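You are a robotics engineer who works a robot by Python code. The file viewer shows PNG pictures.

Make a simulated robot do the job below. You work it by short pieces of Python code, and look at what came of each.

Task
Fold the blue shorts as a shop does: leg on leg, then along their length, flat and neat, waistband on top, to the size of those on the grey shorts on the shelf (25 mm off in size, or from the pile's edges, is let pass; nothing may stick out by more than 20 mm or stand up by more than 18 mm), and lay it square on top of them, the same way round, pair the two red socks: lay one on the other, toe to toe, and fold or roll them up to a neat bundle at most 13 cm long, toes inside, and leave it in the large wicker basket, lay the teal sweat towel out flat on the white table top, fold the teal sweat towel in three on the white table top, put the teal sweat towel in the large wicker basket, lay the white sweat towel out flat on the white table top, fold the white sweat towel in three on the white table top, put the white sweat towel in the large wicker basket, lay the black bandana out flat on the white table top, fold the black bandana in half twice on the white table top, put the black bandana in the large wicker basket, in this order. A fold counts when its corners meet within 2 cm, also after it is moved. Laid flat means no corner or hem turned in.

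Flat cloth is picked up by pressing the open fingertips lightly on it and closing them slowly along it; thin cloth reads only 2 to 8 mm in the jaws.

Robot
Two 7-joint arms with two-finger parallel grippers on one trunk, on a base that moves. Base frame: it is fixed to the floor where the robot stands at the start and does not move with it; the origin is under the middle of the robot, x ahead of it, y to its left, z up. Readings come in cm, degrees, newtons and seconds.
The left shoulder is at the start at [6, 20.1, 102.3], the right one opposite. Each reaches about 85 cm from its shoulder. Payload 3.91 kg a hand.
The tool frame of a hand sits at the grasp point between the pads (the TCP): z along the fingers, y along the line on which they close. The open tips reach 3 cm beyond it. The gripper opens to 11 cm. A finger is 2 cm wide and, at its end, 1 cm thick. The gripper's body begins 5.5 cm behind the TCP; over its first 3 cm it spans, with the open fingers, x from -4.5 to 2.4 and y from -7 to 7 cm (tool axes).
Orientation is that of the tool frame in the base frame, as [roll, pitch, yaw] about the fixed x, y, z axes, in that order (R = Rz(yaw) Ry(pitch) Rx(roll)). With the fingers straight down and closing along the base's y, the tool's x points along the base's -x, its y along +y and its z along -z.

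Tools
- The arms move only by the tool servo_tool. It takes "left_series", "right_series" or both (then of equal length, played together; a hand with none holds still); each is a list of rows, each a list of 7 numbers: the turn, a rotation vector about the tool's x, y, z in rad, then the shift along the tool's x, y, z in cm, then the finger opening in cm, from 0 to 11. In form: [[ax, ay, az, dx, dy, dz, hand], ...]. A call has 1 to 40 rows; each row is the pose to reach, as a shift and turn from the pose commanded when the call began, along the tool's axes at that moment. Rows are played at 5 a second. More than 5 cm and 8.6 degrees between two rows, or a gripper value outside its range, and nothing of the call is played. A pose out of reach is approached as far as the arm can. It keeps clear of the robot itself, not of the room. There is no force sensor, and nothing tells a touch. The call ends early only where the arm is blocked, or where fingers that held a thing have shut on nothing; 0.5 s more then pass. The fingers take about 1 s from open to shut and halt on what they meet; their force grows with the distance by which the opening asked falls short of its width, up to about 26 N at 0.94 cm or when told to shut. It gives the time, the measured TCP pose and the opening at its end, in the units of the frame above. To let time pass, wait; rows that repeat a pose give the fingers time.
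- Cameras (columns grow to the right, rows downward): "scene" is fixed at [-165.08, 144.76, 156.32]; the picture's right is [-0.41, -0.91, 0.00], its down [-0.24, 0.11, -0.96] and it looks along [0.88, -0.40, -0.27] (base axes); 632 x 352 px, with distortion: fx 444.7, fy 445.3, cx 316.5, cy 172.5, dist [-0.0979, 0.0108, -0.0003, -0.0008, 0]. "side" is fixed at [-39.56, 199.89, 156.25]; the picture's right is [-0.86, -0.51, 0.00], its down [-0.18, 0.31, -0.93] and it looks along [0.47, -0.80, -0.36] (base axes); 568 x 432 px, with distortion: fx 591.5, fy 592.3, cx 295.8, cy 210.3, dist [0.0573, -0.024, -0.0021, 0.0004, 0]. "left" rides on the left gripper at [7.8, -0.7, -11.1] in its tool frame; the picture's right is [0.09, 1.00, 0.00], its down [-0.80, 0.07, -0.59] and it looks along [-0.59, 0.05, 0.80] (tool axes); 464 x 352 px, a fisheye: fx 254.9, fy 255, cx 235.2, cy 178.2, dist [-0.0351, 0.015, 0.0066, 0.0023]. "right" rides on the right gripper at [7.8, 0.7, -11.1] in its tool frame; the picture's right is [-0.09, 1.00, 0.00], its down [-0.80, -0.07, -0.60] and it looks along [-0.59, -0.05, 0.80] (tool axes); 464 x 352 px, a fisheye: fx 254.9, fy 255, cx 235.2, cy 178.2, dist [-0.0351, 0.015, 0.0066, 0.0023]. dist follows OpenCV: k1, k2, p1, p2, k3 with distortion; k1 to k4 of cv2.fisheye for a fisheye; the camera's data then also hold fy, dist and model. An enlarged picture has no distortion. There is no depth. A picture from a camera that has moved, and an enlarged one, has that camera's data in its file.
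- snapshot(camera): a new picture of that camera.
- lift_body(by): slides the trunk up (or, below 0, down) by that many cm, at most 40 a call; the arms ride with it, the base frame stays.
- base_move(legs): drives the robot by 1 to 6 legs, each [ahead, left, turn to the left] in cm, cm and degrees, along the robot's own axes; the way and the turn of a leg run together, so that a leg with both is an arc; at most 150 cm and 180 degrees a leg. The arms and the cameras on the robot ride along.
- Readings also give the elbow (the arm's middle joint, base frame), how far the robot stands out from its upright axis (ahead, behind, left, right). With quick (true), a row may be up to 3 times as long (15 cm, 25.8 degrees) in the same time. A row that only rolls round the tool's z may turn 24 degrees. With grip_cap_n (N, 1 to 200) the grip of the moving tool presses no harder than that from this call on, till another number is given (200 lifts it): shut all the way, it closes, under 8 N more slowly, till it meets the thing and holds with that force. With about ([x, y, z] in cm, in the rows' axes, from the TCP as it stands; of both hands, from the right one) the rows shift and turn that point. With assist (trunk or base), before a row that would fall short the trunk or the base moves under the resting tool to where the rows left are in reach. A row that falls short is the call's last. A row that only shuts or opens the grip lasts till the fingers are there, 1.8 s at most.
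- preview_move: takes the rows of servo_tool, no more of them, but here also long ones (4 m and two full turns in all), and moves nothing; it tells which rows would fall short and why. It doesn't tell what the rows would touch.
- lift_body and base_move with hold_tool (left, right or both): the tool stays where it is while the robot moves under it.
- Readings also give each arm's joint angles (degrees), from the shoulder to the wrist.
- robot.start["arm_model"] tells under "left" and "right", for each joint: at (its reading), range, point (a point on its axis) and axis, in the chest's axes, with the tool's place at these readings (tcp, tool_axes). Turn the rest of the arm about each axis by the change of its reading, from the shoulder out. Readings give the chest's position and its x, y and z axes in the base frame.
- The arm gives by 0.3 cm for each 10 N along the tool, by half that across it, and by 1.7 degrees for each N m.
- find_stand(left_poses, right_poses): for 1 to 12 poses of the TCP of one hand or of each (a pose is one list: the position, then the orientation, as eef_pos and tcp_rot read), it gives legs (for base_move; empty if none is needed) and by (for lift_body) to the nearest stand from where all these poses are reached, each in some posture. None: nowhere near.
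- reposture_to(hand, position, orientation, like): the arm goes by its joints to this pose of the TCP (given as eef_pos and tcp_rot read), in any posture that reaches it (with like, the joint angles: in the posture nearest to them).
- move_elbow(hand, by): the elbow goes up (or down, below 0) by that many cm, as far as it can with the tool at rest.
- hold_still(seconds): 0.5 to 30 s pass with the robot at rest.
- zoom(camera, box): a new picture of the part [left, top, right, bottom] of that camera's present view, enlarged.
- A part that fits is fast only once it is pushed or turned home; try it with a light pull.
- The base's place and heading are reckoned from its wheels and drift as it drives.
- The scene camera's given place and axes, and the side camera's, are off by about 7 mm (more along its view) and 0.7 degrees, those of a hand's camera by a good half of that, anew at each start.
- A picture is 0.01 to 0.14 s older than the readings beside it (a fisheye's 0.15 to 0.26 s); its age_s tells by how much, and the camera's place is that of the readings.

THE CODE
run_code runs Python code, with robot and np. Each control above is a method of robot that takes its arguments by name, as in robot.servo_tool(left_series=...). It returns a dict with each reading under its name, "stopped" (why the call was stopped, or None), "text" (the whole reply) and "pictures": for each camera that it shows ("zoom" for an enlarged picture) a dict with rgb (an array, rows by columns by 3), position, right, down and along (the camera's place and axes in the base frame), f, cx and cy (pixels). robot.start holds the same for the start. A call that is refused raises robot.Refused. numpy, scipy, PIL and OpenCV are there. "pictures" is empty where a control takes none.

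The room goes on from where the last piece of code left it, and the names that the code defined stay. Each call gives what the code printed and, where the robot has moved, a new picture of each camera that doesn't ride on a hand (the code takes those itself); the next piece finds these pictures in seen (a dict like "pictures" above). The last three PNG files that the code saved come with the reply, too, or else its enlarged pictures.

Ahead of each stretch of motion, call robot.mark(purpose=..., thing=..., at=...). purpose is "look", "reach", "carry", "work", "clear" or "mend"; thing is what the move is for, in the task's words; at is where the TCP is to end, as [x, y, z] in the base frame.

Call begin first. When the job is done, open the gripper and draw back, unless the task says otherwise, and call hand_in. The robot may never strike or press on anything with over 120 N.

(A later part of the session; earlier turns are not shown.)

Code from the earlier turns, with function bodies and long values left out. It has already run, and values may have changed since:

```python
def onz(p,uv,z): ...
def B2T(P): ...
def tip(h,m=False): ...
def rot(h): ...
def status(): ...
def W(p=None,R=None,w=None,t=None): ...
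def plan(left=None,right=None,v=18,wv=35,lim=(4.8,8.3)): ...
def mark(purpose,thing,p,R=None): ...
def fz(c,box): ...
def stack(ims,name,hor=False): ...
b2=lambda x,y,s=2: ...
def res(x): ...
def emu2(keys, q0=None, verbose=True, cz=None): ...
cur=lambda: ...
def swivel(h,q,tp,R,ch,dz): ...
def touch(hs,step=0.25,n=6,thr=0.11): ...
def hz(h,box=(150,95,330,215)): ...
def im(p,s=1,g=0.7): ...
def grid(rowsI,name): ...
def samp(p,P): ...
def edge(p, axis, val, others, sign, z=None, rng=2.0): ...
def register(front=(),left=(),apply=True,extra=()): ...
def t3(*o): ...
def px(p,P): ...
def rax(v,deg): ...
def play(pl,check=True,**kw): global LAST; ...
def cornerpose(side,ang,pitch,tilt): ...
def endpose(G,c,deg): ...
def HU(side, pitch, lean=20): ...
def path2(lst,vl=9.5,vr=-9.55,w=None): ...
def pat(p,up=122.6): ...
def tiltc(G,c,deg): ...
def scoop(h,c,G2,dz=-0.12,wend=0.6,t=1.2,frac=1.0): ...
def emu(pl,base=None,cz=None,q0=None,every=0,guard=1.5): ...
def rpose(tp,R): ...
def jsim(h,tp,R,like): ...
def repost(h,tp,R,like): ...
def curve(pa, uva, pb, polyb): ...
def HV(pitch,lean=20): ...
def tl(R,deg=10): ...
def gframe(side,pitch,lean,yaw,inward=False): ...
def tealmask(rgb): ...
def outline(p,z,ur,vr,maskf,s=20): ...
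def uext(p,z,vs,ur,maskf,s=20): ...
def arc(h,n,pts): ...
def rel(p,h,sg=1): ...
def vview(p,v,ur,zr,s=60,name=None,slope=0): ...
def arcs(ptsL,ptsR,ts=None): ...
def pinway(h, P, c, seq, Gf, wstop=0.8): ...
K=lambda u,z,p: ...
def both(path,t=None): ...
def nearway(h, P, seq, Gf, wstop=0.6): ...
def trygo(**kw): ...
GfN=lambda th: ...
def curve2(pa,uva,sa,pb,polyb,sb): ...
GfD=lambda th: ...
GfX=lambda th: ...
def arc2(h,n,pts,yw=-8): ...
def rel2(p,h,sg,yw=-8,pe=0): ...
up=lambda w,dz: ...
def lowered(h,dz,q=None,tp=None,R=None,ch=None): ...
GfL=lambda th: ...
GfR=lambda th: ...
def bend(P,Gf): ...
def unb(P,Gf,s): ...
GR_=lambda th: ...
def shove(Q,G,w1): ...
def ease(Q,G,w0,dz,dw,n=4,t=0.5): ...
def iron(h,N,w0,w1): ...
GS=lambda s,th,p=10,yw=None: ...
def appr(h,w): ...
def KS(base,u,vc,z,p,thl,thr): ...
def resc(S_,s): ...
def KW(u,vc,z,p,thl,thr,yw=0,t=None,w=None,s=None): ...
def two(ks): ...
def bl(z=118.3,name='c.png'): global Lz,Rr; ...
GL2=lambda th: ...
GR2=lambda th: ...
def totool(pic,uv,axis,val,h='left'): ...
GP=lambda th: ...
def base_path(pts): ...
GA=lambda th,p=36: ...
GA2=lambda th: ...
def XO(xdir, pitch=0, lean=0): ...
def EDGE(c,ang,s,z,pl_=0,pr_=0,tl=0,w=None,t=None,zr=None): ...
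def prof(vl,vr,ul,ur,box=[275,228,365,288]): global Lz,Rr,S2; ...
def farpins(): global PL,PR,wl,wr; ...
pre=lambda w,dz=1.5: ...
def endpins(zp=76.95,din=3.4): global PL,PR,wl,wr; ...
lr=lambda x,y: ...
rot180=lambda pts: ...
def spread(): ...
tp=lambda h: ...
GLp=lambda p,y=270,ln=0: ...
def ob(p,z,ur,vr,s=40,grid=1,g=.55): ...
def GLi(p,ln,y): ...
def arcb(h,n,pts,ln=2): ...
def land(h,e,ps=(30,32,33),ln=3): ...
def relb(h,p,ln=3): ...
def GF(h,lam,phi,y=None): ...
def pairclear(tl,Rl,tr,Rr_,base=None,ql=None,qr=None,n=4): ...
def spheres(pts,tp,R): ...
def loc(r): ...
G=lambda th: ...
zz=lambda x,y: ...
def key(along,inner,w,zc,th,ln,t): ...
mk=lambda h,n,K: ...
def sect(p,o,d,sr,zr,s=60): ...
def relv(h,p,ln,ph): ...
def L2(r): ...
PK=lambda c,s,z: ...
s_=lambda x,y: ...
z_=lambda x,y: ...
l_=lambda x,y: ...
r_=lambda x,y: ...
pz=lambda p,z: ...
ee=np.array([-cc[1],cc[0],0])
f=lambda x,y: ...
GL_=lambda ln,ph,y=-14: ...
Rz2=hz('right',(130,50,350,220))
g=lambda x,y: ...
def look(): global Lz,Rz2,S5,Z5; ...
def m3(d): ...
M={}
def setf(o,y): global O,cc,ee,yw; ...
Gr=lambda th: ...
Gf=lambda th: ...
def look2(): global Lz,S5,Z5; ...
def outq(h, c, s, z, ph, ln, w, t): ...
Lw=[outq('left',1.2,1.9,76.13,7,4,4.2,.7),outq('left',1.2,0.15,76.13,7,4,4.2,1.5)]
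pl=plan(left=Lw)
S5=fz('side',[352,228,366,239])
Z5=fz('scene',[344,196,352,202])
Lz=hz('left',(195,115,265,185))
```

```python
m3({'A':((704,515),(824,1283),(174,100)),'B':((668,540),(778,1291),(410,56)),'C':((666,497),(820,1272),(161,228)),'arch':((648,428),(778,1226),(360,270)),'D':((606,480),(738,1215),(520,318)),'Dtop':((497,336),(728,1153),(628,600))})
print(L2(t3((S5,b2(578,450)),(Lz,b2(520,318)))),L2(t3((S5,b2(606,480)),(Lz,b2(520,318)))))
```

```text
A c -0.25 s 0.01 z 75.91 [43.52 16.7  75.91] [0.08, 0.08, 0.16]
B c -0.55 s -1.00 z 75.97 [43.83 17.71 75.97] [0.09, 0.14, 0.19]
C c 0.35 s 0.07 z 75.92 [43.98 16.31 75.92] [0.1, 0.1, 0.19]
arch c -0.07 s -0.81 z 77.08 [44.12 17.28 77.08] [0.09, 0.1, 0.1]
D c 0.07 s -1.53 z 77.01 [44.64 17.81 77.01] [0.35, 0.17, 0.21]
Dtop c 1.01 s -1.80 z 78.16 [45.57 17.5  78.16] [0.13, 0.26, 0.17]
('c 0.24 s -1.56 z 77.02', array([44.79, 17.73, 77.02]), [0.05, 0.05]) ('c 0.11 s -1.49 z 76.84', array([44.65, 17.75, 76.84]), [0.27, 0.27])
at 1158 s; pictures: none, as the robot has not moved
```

```python
def inq(h,c,s,z,ph,ln,w,t):
    y=np.cos(np.radians(ph))*(-ee)+np.array([0,0,-np.sin(np.radians(ph))])
    return W(PK(c,s,z)+max(w,.2)/2*y,GF(h,ln,ph),w,t)
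Lw=[inq('left',1.2,-3.5,77.3,7,4,4.2,.6),inq('left',1.2,-1.6,77.35,7,4,3.0,.7),inq('left',1.2,-0.25,77.3,7,4,1.5,.7),inq('left',1.2,-0.3,77.15,7,4,0.5,.6),inq('left',1.2,-0.7,76.7,7,4,0.5,.6),inq('left',1.2,-1.2,76.33,7,4,0.5,.7)]
pl=plan(left=Lw); emu(pl,guard=1.0)
mark('mend','black bandana',Lw[-1]['p'],Lw[-1]['R'])
try: play(pl)
except RuntimeError as e: print(e)
status(); look2()
```

```text
left rows 22 q [-14.  64.  31. 106. -73.  55.  62.] elbow [ 43.  39. 119.] wrist [ 42.  15. 100.] err 0.0 {'table': 7.8}
arm-arm 2.7
t 1162.9 base [ 7.11 21.26] -0.5 chest z 102.43
  left tip [45.32 16.65 76.33] dev [ 0.07 -0.04  0.03] 0.07 w 0.38 elbow [ 42.48  39.7  119.1 ] q [-14.1, 63.6, 31.9, 105.6, -73.3, 55.5, 61.8]
  right tip [55.56 11.82 76.28] dev [-0.1  0.1 -0. ] 0.37 w 3.62 elbow [ 41.26 -11.86 115.1 ] q [15.6, 61.0, 39.3, 94.5, -64.8, 59.9, -89.8]
at 1163 s; pictures: scene, side, a.png, b.png
```

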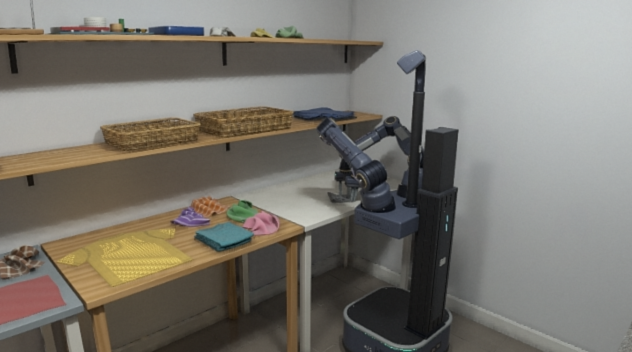

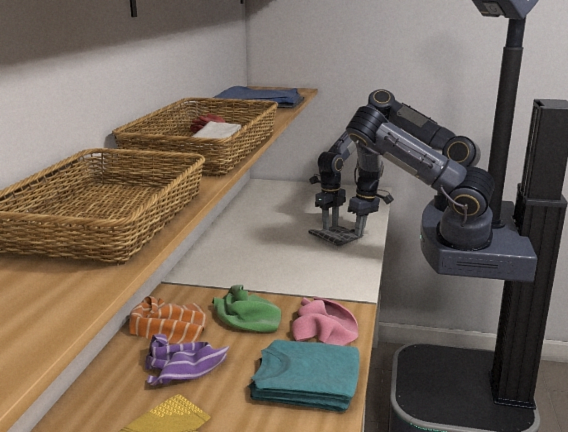

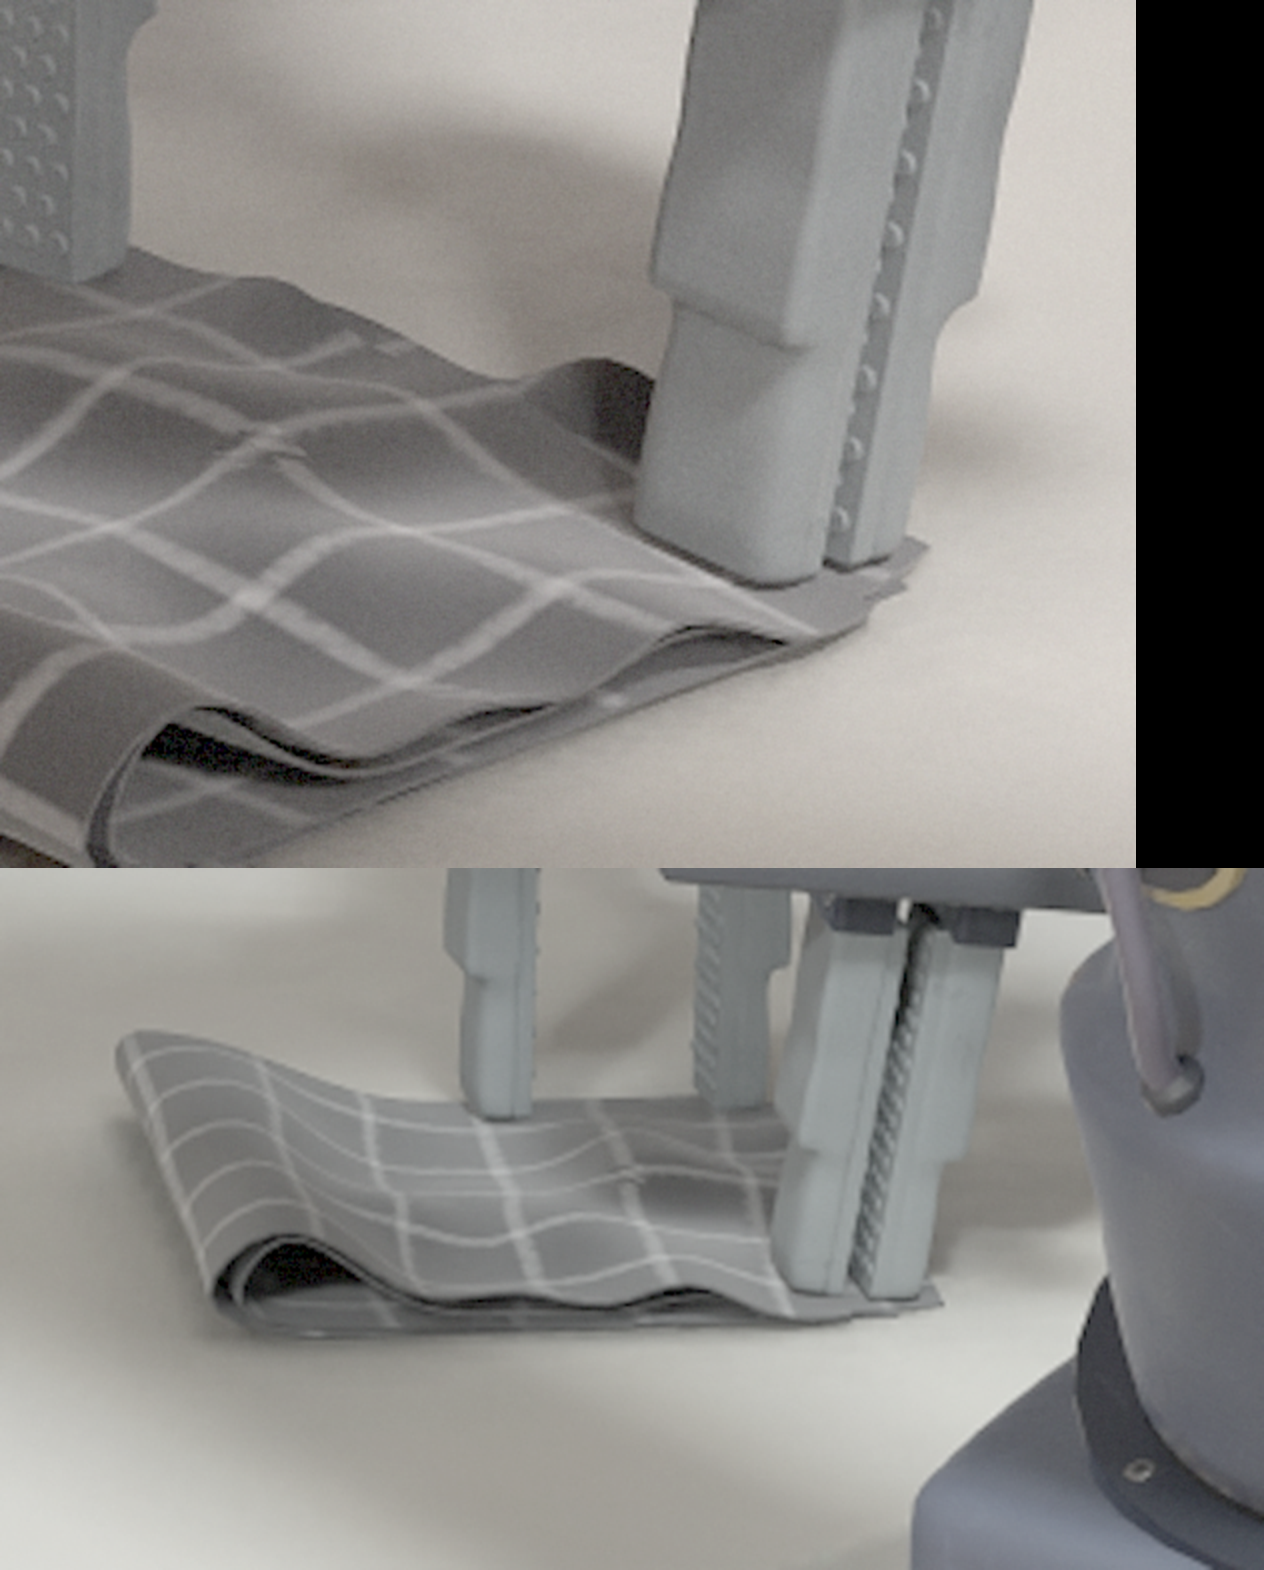

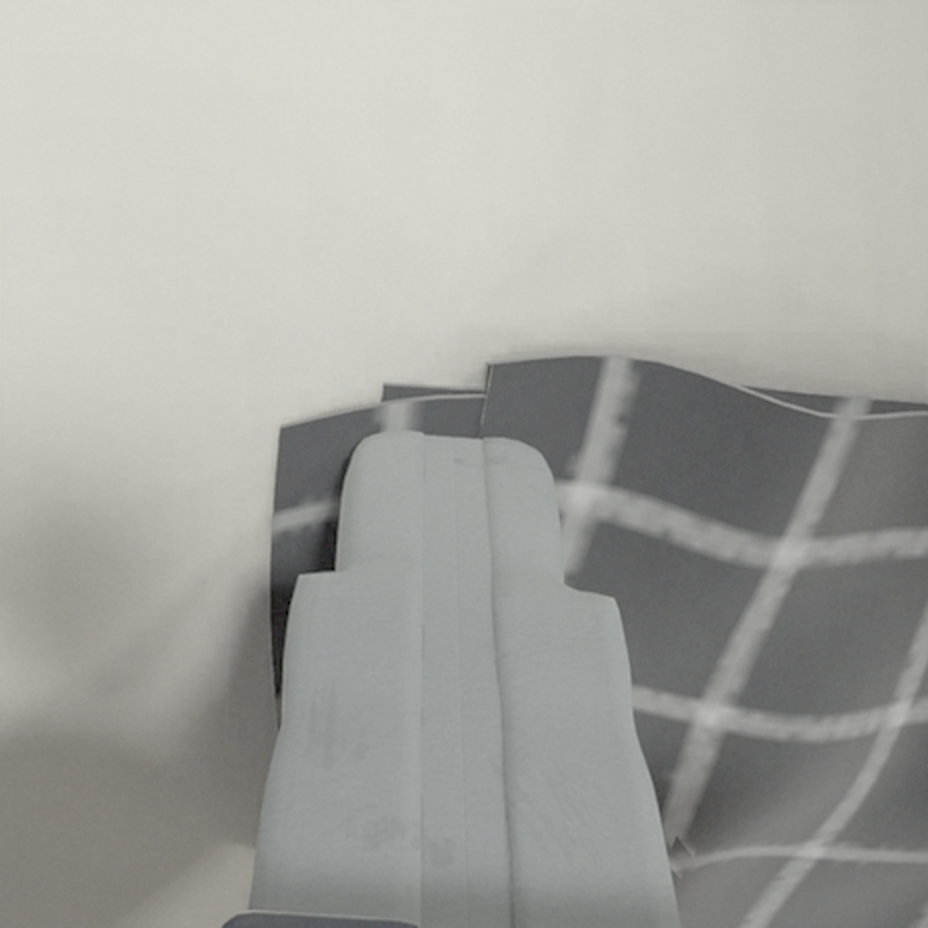

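```python
m3({'A':((905,587),(900,1314),(384,385)),'C':((931,547),(944,1303),(281,427)),'D':((866,600),(858,1312),(488,363))})
Lw=[outq('left',1.3,-0.4,76.75,14,3,0.8,.6),outq('left',1.3,0.0,76.6,20,3,0.8,.4),outq('left',1.3,0.0,76.32,20,3,0.8,.5),outq('left',1.2,-0.5,76.33,20,3,0.8,.7),outq('left',1.1,-1.05,76.38,20,3,0.8,.8)]
pl=plan(left=Lw); emu(pl,guard=1.0)
mark('mend','black bandana',Lw[-1]['p'],Lw[-1]['R'])
try: play(pl)
except RuntimeError as e: print(e)
status(); look2()
```

```text
A c -0.23 s -0.20 z 75.87 [43.65 16.87 75.87] [0.08, 0.08, 0.16]
C c 0.26 s 0.82 z 75.87 [43.49 15.75 75.87] [0.1, 0.07, 0.16]
D c -0.57 s -1.19 z 76.09 [43.92 17.88 76.09] [0.0, 0.15, 0.15]
left rows 17 q [-24.  66.  28. 103. -75.  65.  67.] elbow [ 42.  34. 119.] wrist [40. 11. 99.] err 0.05 {'table': 6.4}
arm-arm 3.0
t 1166.4 base [ 7.11 21.26] -0.5 chest z 102.43
  left tip [45.44 16.93 76.62] dev [-0.   -0.21  0.1 ] 0.3 w 0.7 elbow [ 41.26  34.14 119.6 ] q [-24.4, 66.2, 27.2, 102.6, -74.1, 64.7, 67.6]
  right tip [55.56 11.81 76.28] dev [-0.1   0.09 -0.  ] 0.43 w 3.62 elbow [ 41.35 -11.9  115.1 ] q [15.6, 61.0, 39.4, 94.5, -64.8, 59.9, -89.8]
at 1166 s; pictures: scene, side, a.png, b.png
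```

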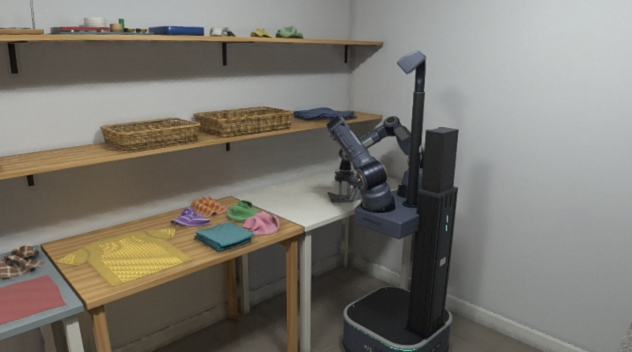

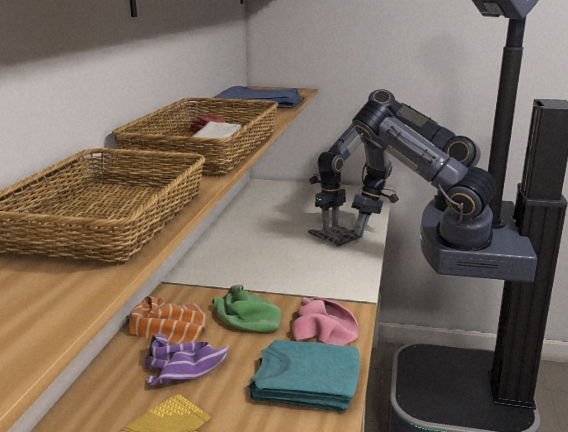

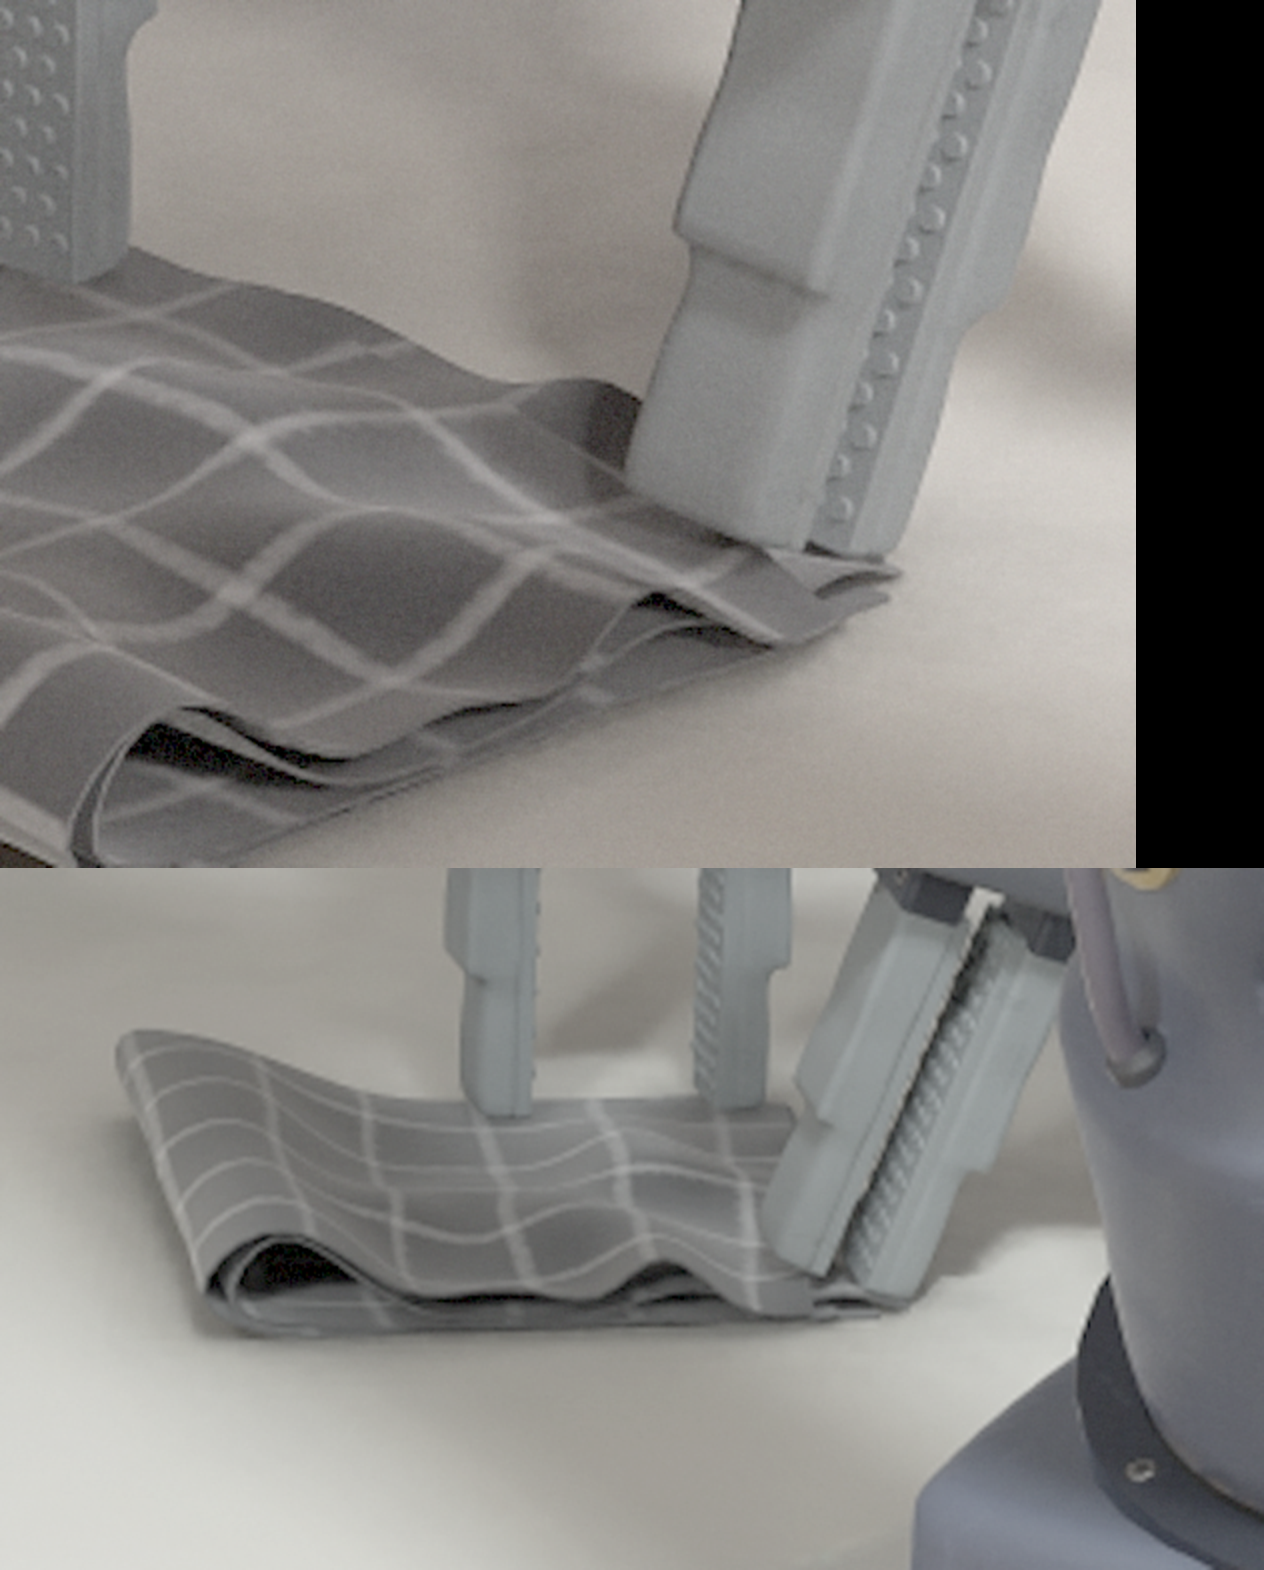

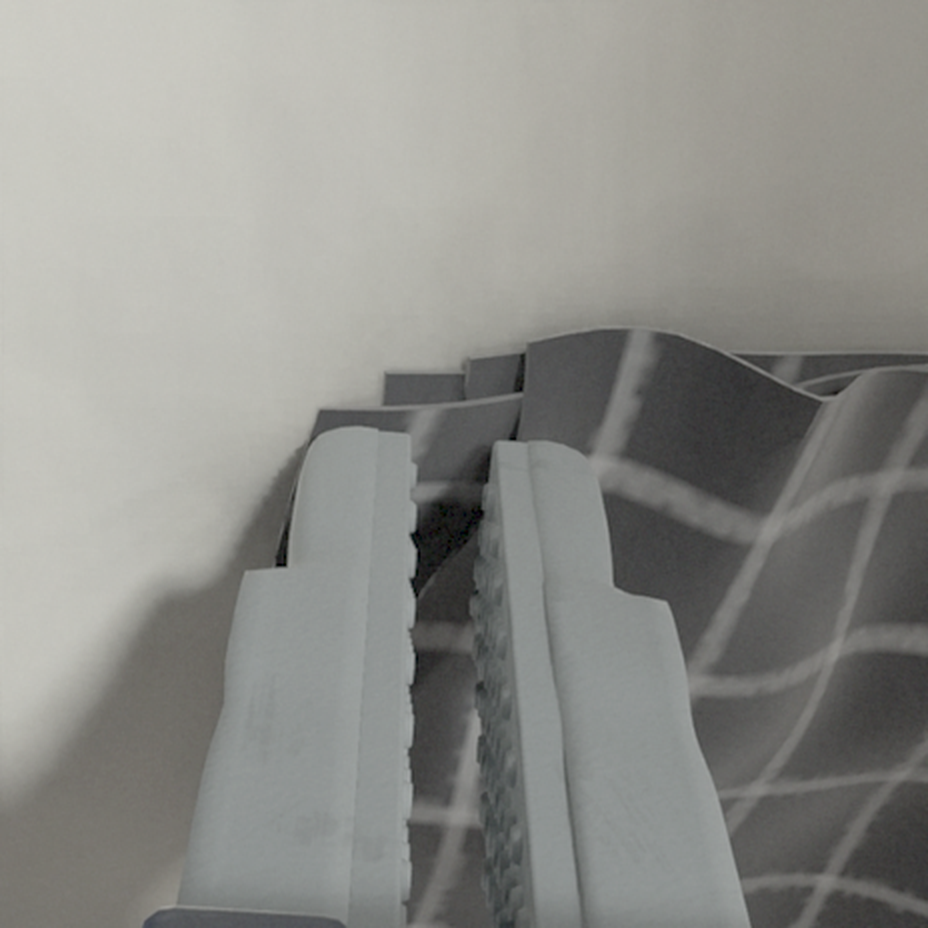

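```python
m3({'A':((891,598),(880,1317),(385,372)),'B':((853,617),(840,1320),(467,358)),'C':((904,571),(912,1303),(319,410)),'D':((818,600),(813,1298),(527,342)),'wave':((652,594),(668,1263),(822,400)),'Cwave':((700,627),(680,1292))})
for a,b in ['AB','CD','AC','AD','BC','BD']: print(a,b,round(np.linalg.norm(M[a]-M[b]),2),end='; ')
```

```text
A c -0.38 s -0.64 z 75.92 [43.77 17.31 75.92] [0.08, 0.11, 0.18]
B c -0.53 s -1.48 z 75.99 [44.12 18.09 75.99] [0.08, 0.14, 0.21]
C c -0.02 s 0.05 z 75.97 [43.68 16.54 75.97] [0.1, 0.09, 0.16]
D c -0.67 s -2.05 z 76.40 [44.32 18.65 76.4 ] [0.07, 0.09, 0.05]
wave c -0.49 s -4.88 z 77.34 [46.05 20.89 77.34] [0.07, 0.2, 0.26]
Cwave c -1.01 s -4.61 z 76.87 [45.47 20.95 76.87] [0.1, 0.1]
A B 0.85; C D 2.24; A C 0.78; A D 1.52; B C 1.61; B D 0.72;
at 1166 s; pictures: none, as the robot has not moved
```

```python
pz=lambda ph:76.16+0.75*np.sin(np.radians(ph))
Lw=[outq('left',1.0,-1.05,pz(ph),ph,3,w,t) for ph,w,t in [(24,2.0,.6),(18,3.9,.7),(9,3.8,.7),(4,3.6,.6),(4,3.0,.7)]]
pl=plan(left=Lw); emu(pl,guard=1.0)
mark('mend','black bandana',Lw[-1]['p'],Lw[-1]['R'])
try: play(pl)
except RuntimeError as e: print(e)
status(); look2()
```

```text
left rows 19 q [-10.  62.  32. 106. -71.  53.  56.] elbow [ 43.  42. 119.] wrist [ 44.  17. 100.] err 0.04 {'table': 6.2}
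arm-arm 2.5
t 1171.7 base [ 7.11 21.26] -0.5 chest z 102.49
  left tip [46.02 18.15 76.35] dev [0.04 0.03 0.03] 0.15 w 3.04 elbow [ 42.63  42.13 119.  ] q [-9.8, 62.3, 32.4, 106.0, -71.3, 53.7, 57.0]
  right tip [55.56 11.82 76.28] dev [-0.1  0.1 -0. ] 0.37 w 3.62 elbow [ 41.35 -11.9  115.2 ] q [15.6, 61.0, 39.3, 94.5, -64.8, 59.8, -89.8]
at 1172 s; pictures: scene, side, a.png, b.png
```

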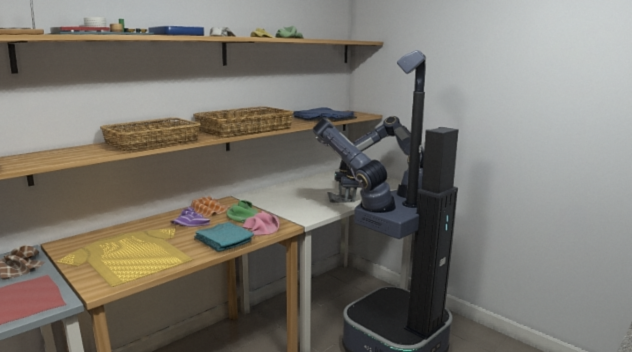

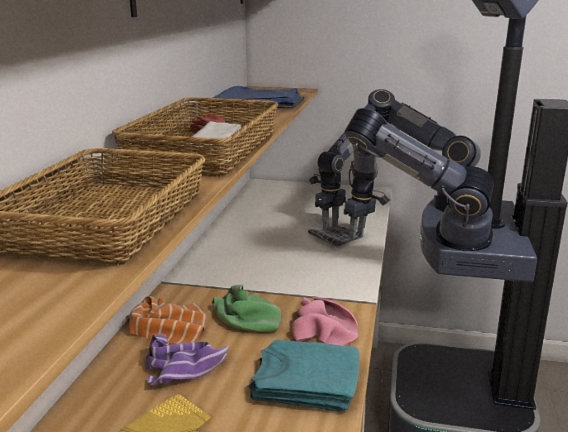

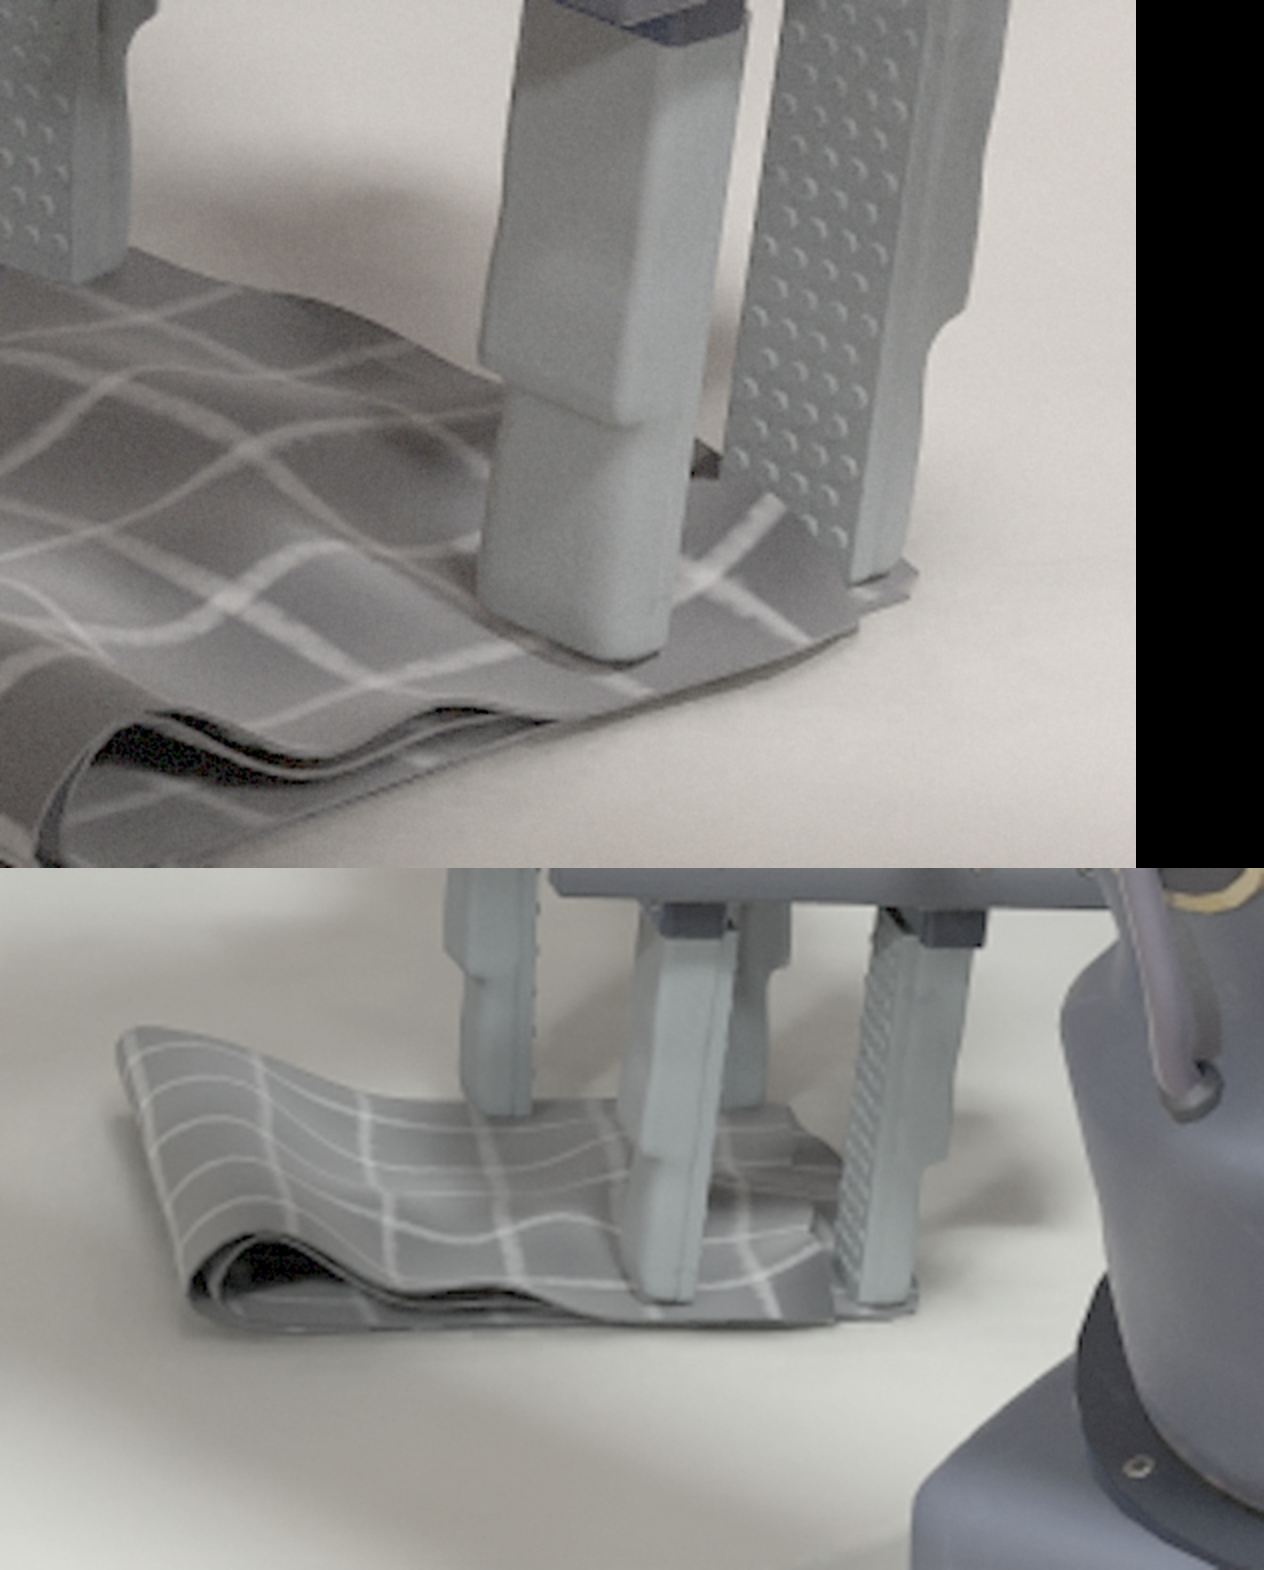

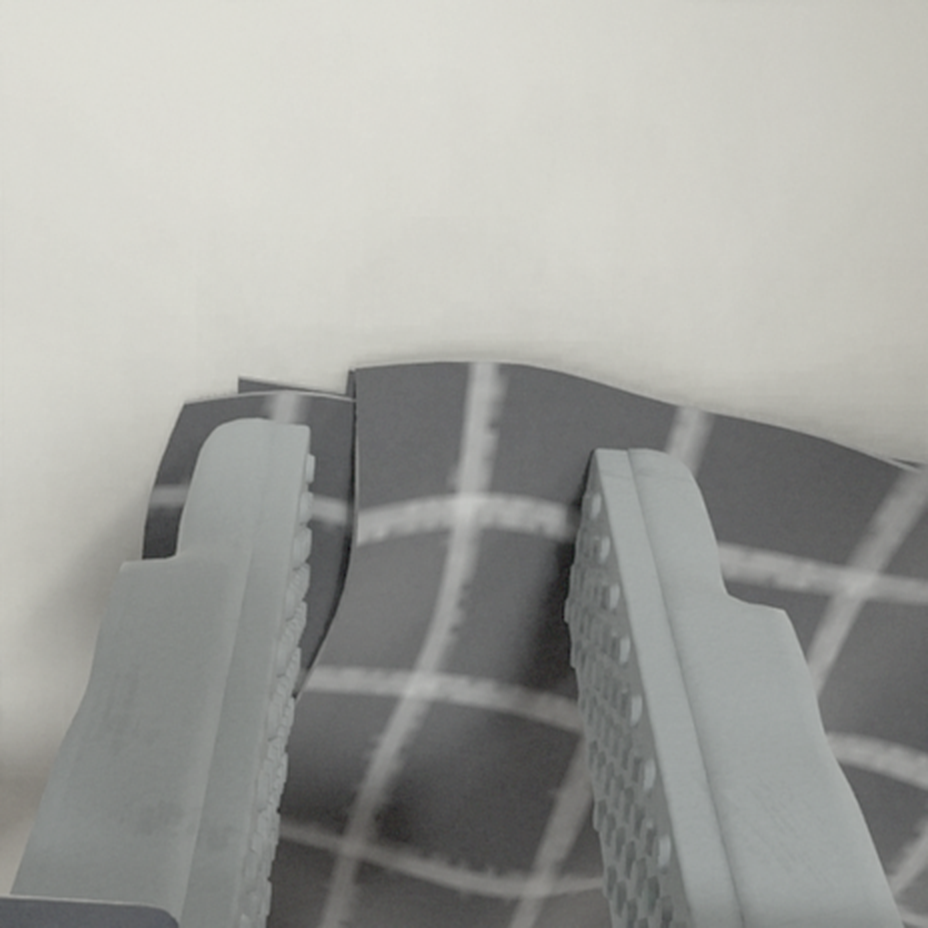

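```python
m3({'A':((909,598),(893,1319),(239,376)),'C':((920,575),(918,1305),(184,404)),'D':((858,618),(835,1313),(356,367))})
pl_,pr_=tip('left'),tip('right')
Lw=[W(t=.7),W(pl_+[0,0,0.5],t=.5),W(pl_+[0,0,2.6],t=.6)]
Rw=[W(pr_+[0,0,0.7],t=.7),W(pr_+[0,0,2.2]),W(pr_+[0,0,3.0])]
pl=plan(left=Lw,right=Rw); emu(pl,guard=1.0)
mark('clear','black bandana',Lw[-1]['p'],rot('left'))
play(pl); status(); look()
```

```text
A c -0.40 s -0.36 z 75.82 [43.59 17.09 75.82] [0.08, 0.05, 0.13]
C c -0.10 s 0.20 z 75.91 [43.54 16.46 75.91] [0.12, 0.06, 0.13]
D c -0.67 s -1.56 z 76.07 [44.04 18.24 76.07] [0.08, 0.03, 0.1]
left rows 11 q [ -9.  59.  35. 106. -68.  56.  55.] elbow [ 42.  43. 120.] wrist [ 44.  17. 102.] err 0.03 {}
right rows 11 q [ 15.  58.  41.  94. -62.  63. -91.] elbow [ 41. -12. 117.] wrist [ 56.  11. 103.] err 0.04 {}
arm-arm 2.5
t 1174.4 base [ 7.11 21.26] -0.5 chest z 102.49
  left tip [46.05 18.1  78.85] dev [ 0.07 -0.03 -0.07] 0.24 w 3.05 elbow [ 41.83  42.78 120.4 ] q [-9.8, 59.2, 34.4, 106.0, -67.7, 56.1, 54.6]
  right tip [55.54 11.76 79.17] dev [-0.12  0.04 -0.11] 0.45 w 3.64 elbow [ 40.38 -12.15 116.9 ] q [15.5, 57.7, 41.2, 94.9, -61.9, 62.3, -91.0]
at 1174 s; pictures: scene, side, a.png, b.png, c.png
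```

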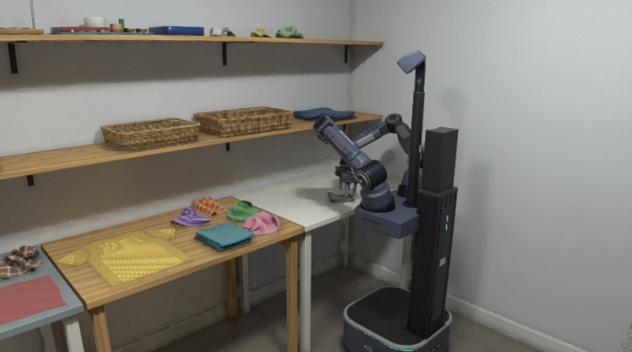

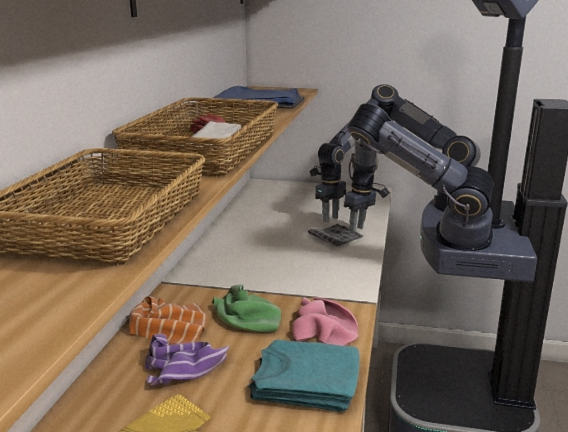

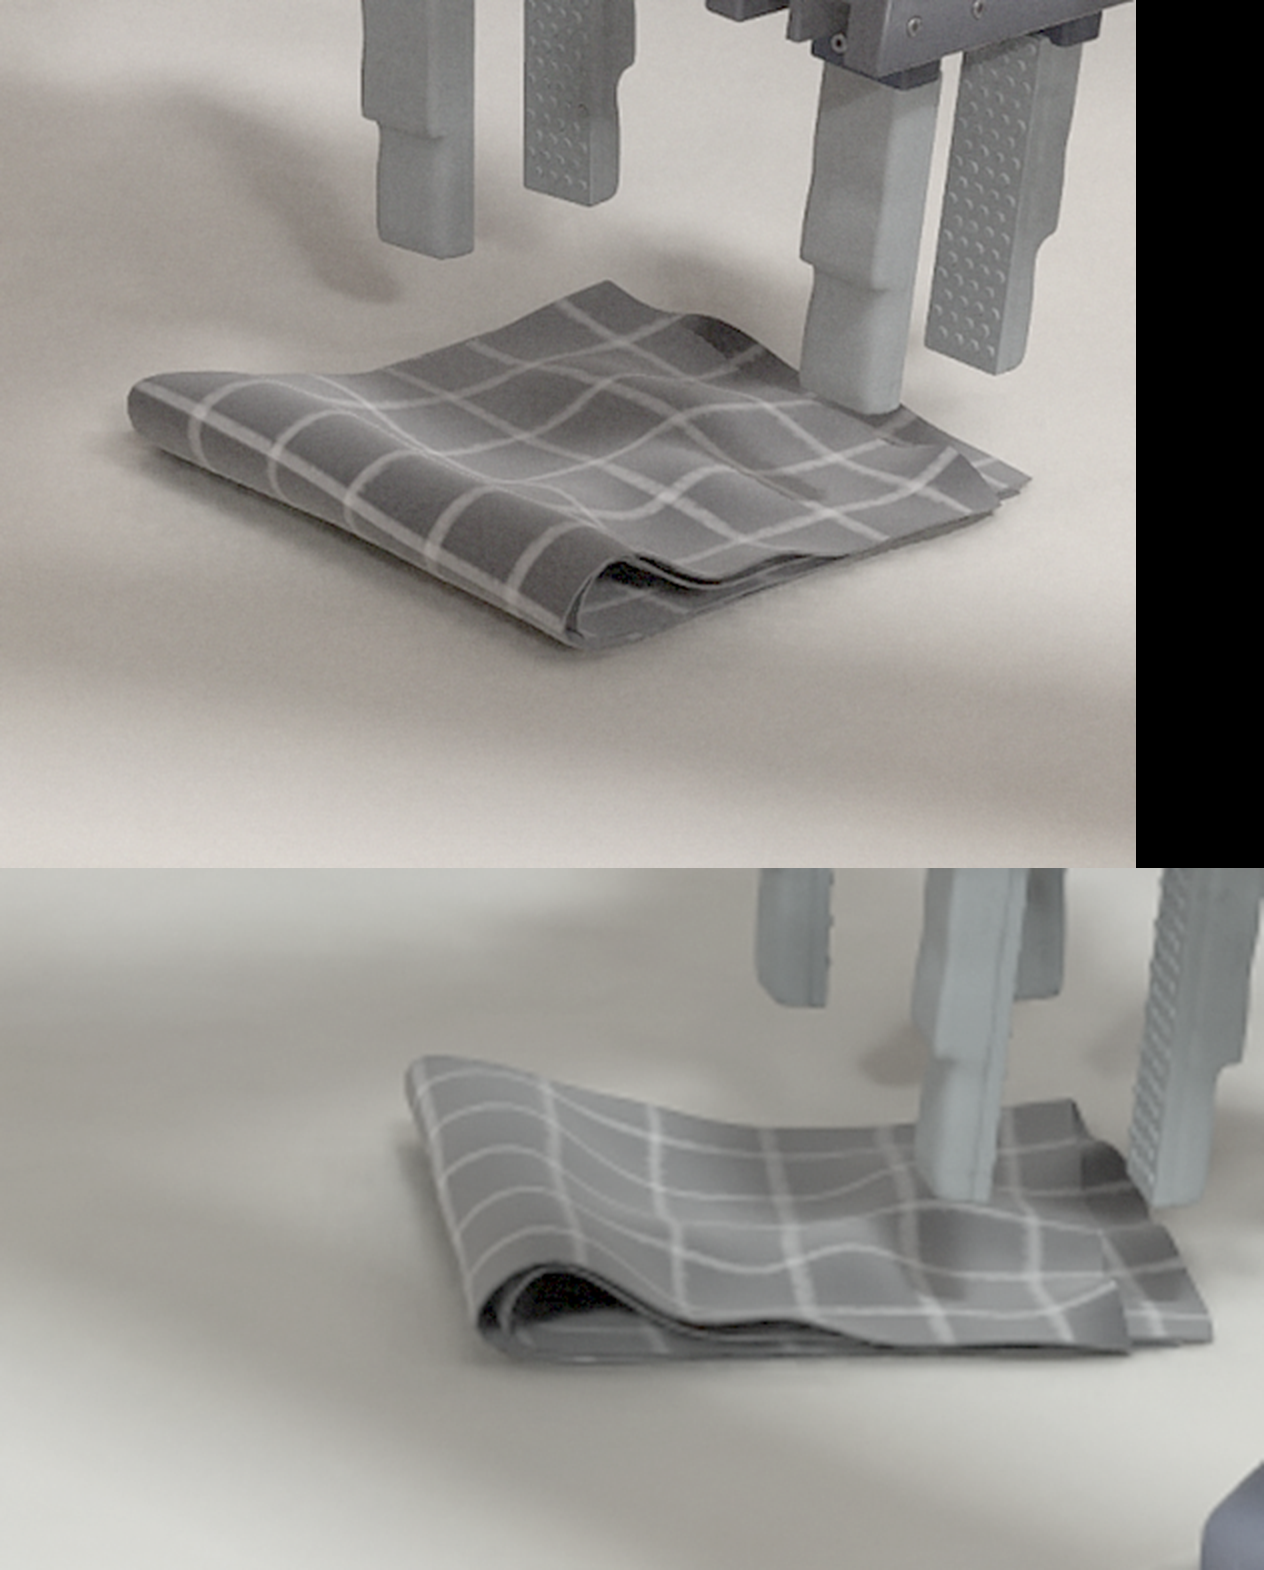

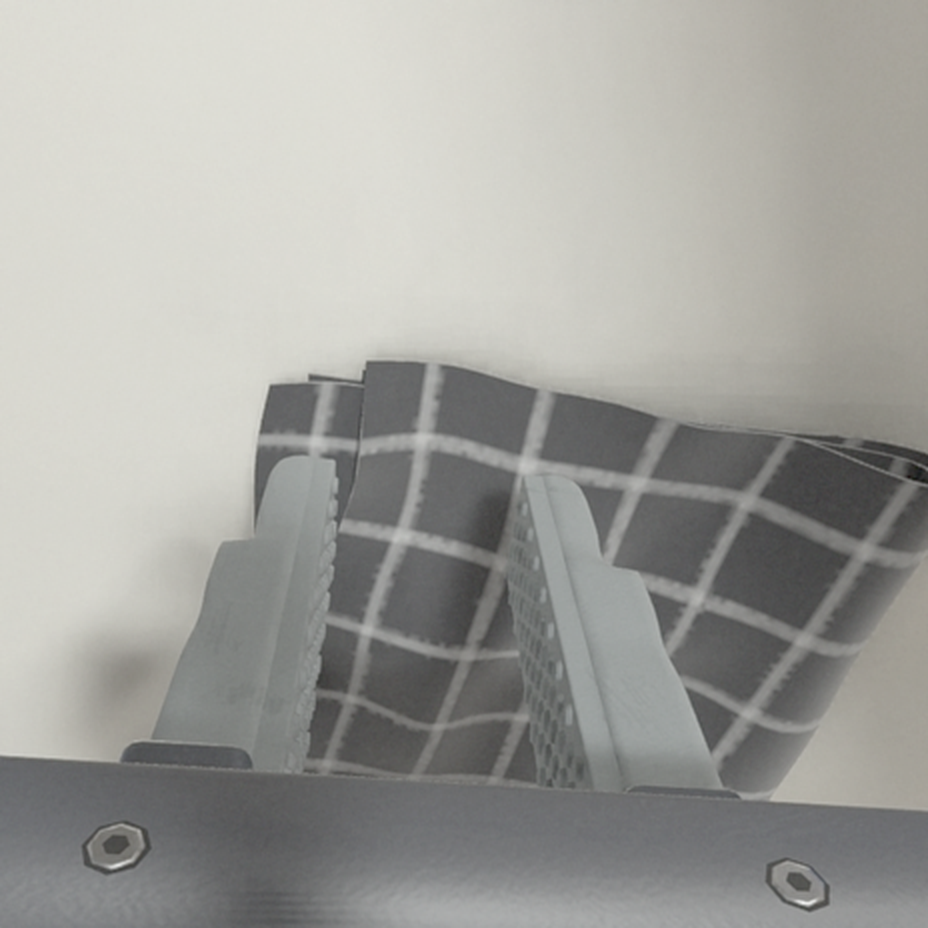

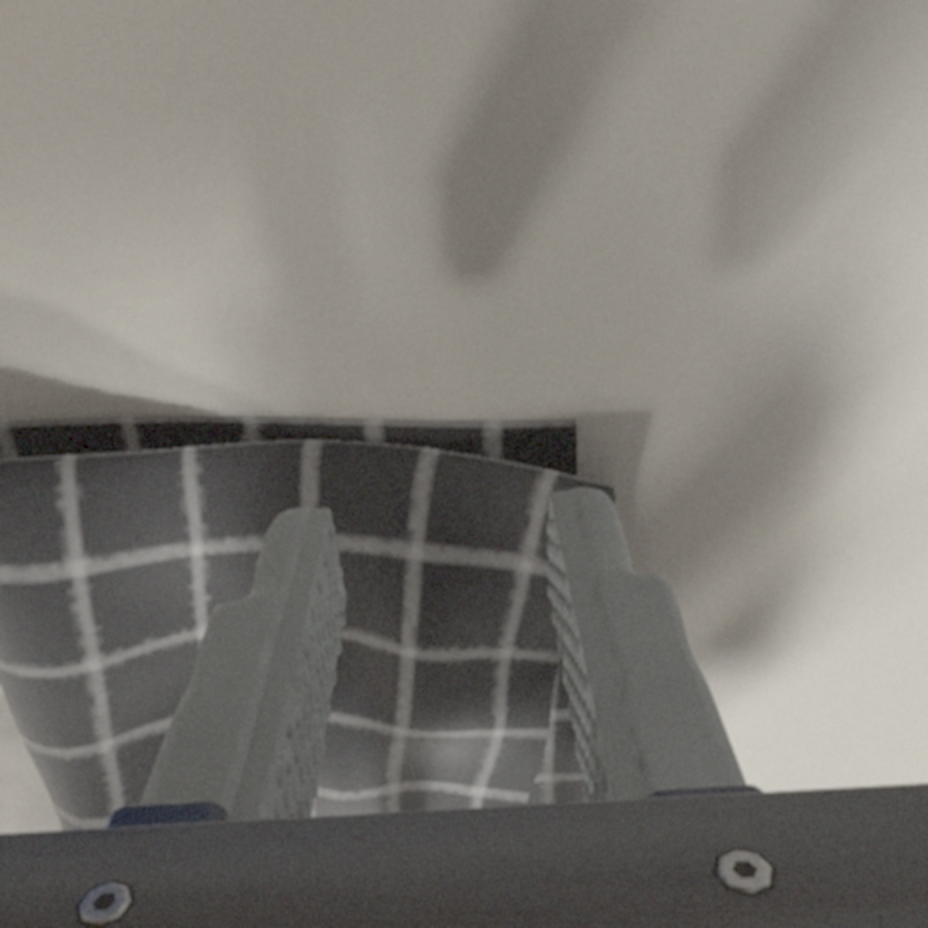

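```python
m3({'tip':((608,280),(1072,1100),None,(616,487)),'far apex':((128,400),(406,1078)),'near apex':((565,622),(478,1322))})
bf=B2T(onz(Rz2,np.array([b2(577,421)]),75.95)[0]); print('base far',L2((bf,0))[0],np.linalg.norm(bf-M['tip']))
S5=fz('side',[353,229,367,240]); Z5=fz('scene',[344,196,352,202]); Lz=hz('left',(185,115,245,175))
stack([im(S5,2,.5),im(Z5,2,.5)],'a.png'); im(Lz,2,.5).save('b.png')
```

```text
tip c 12.04 s 0.81 z 76.65 [53.26  9.17 76.65] [0.04, 0.08, 0.04]
far apex c 13.85 s -12.34 z 77.22 [62.11 19.06 77.22] [0.05, 0.05]
near apex c 0.45 s -13.73 z 76.84 [51.78 27.7  76.84] [0.08, 0.08]
base far c 13.20 s 0.13 z 75.95 1.5157936906513971
at 1174 s; pictures: a.png, b.png
```

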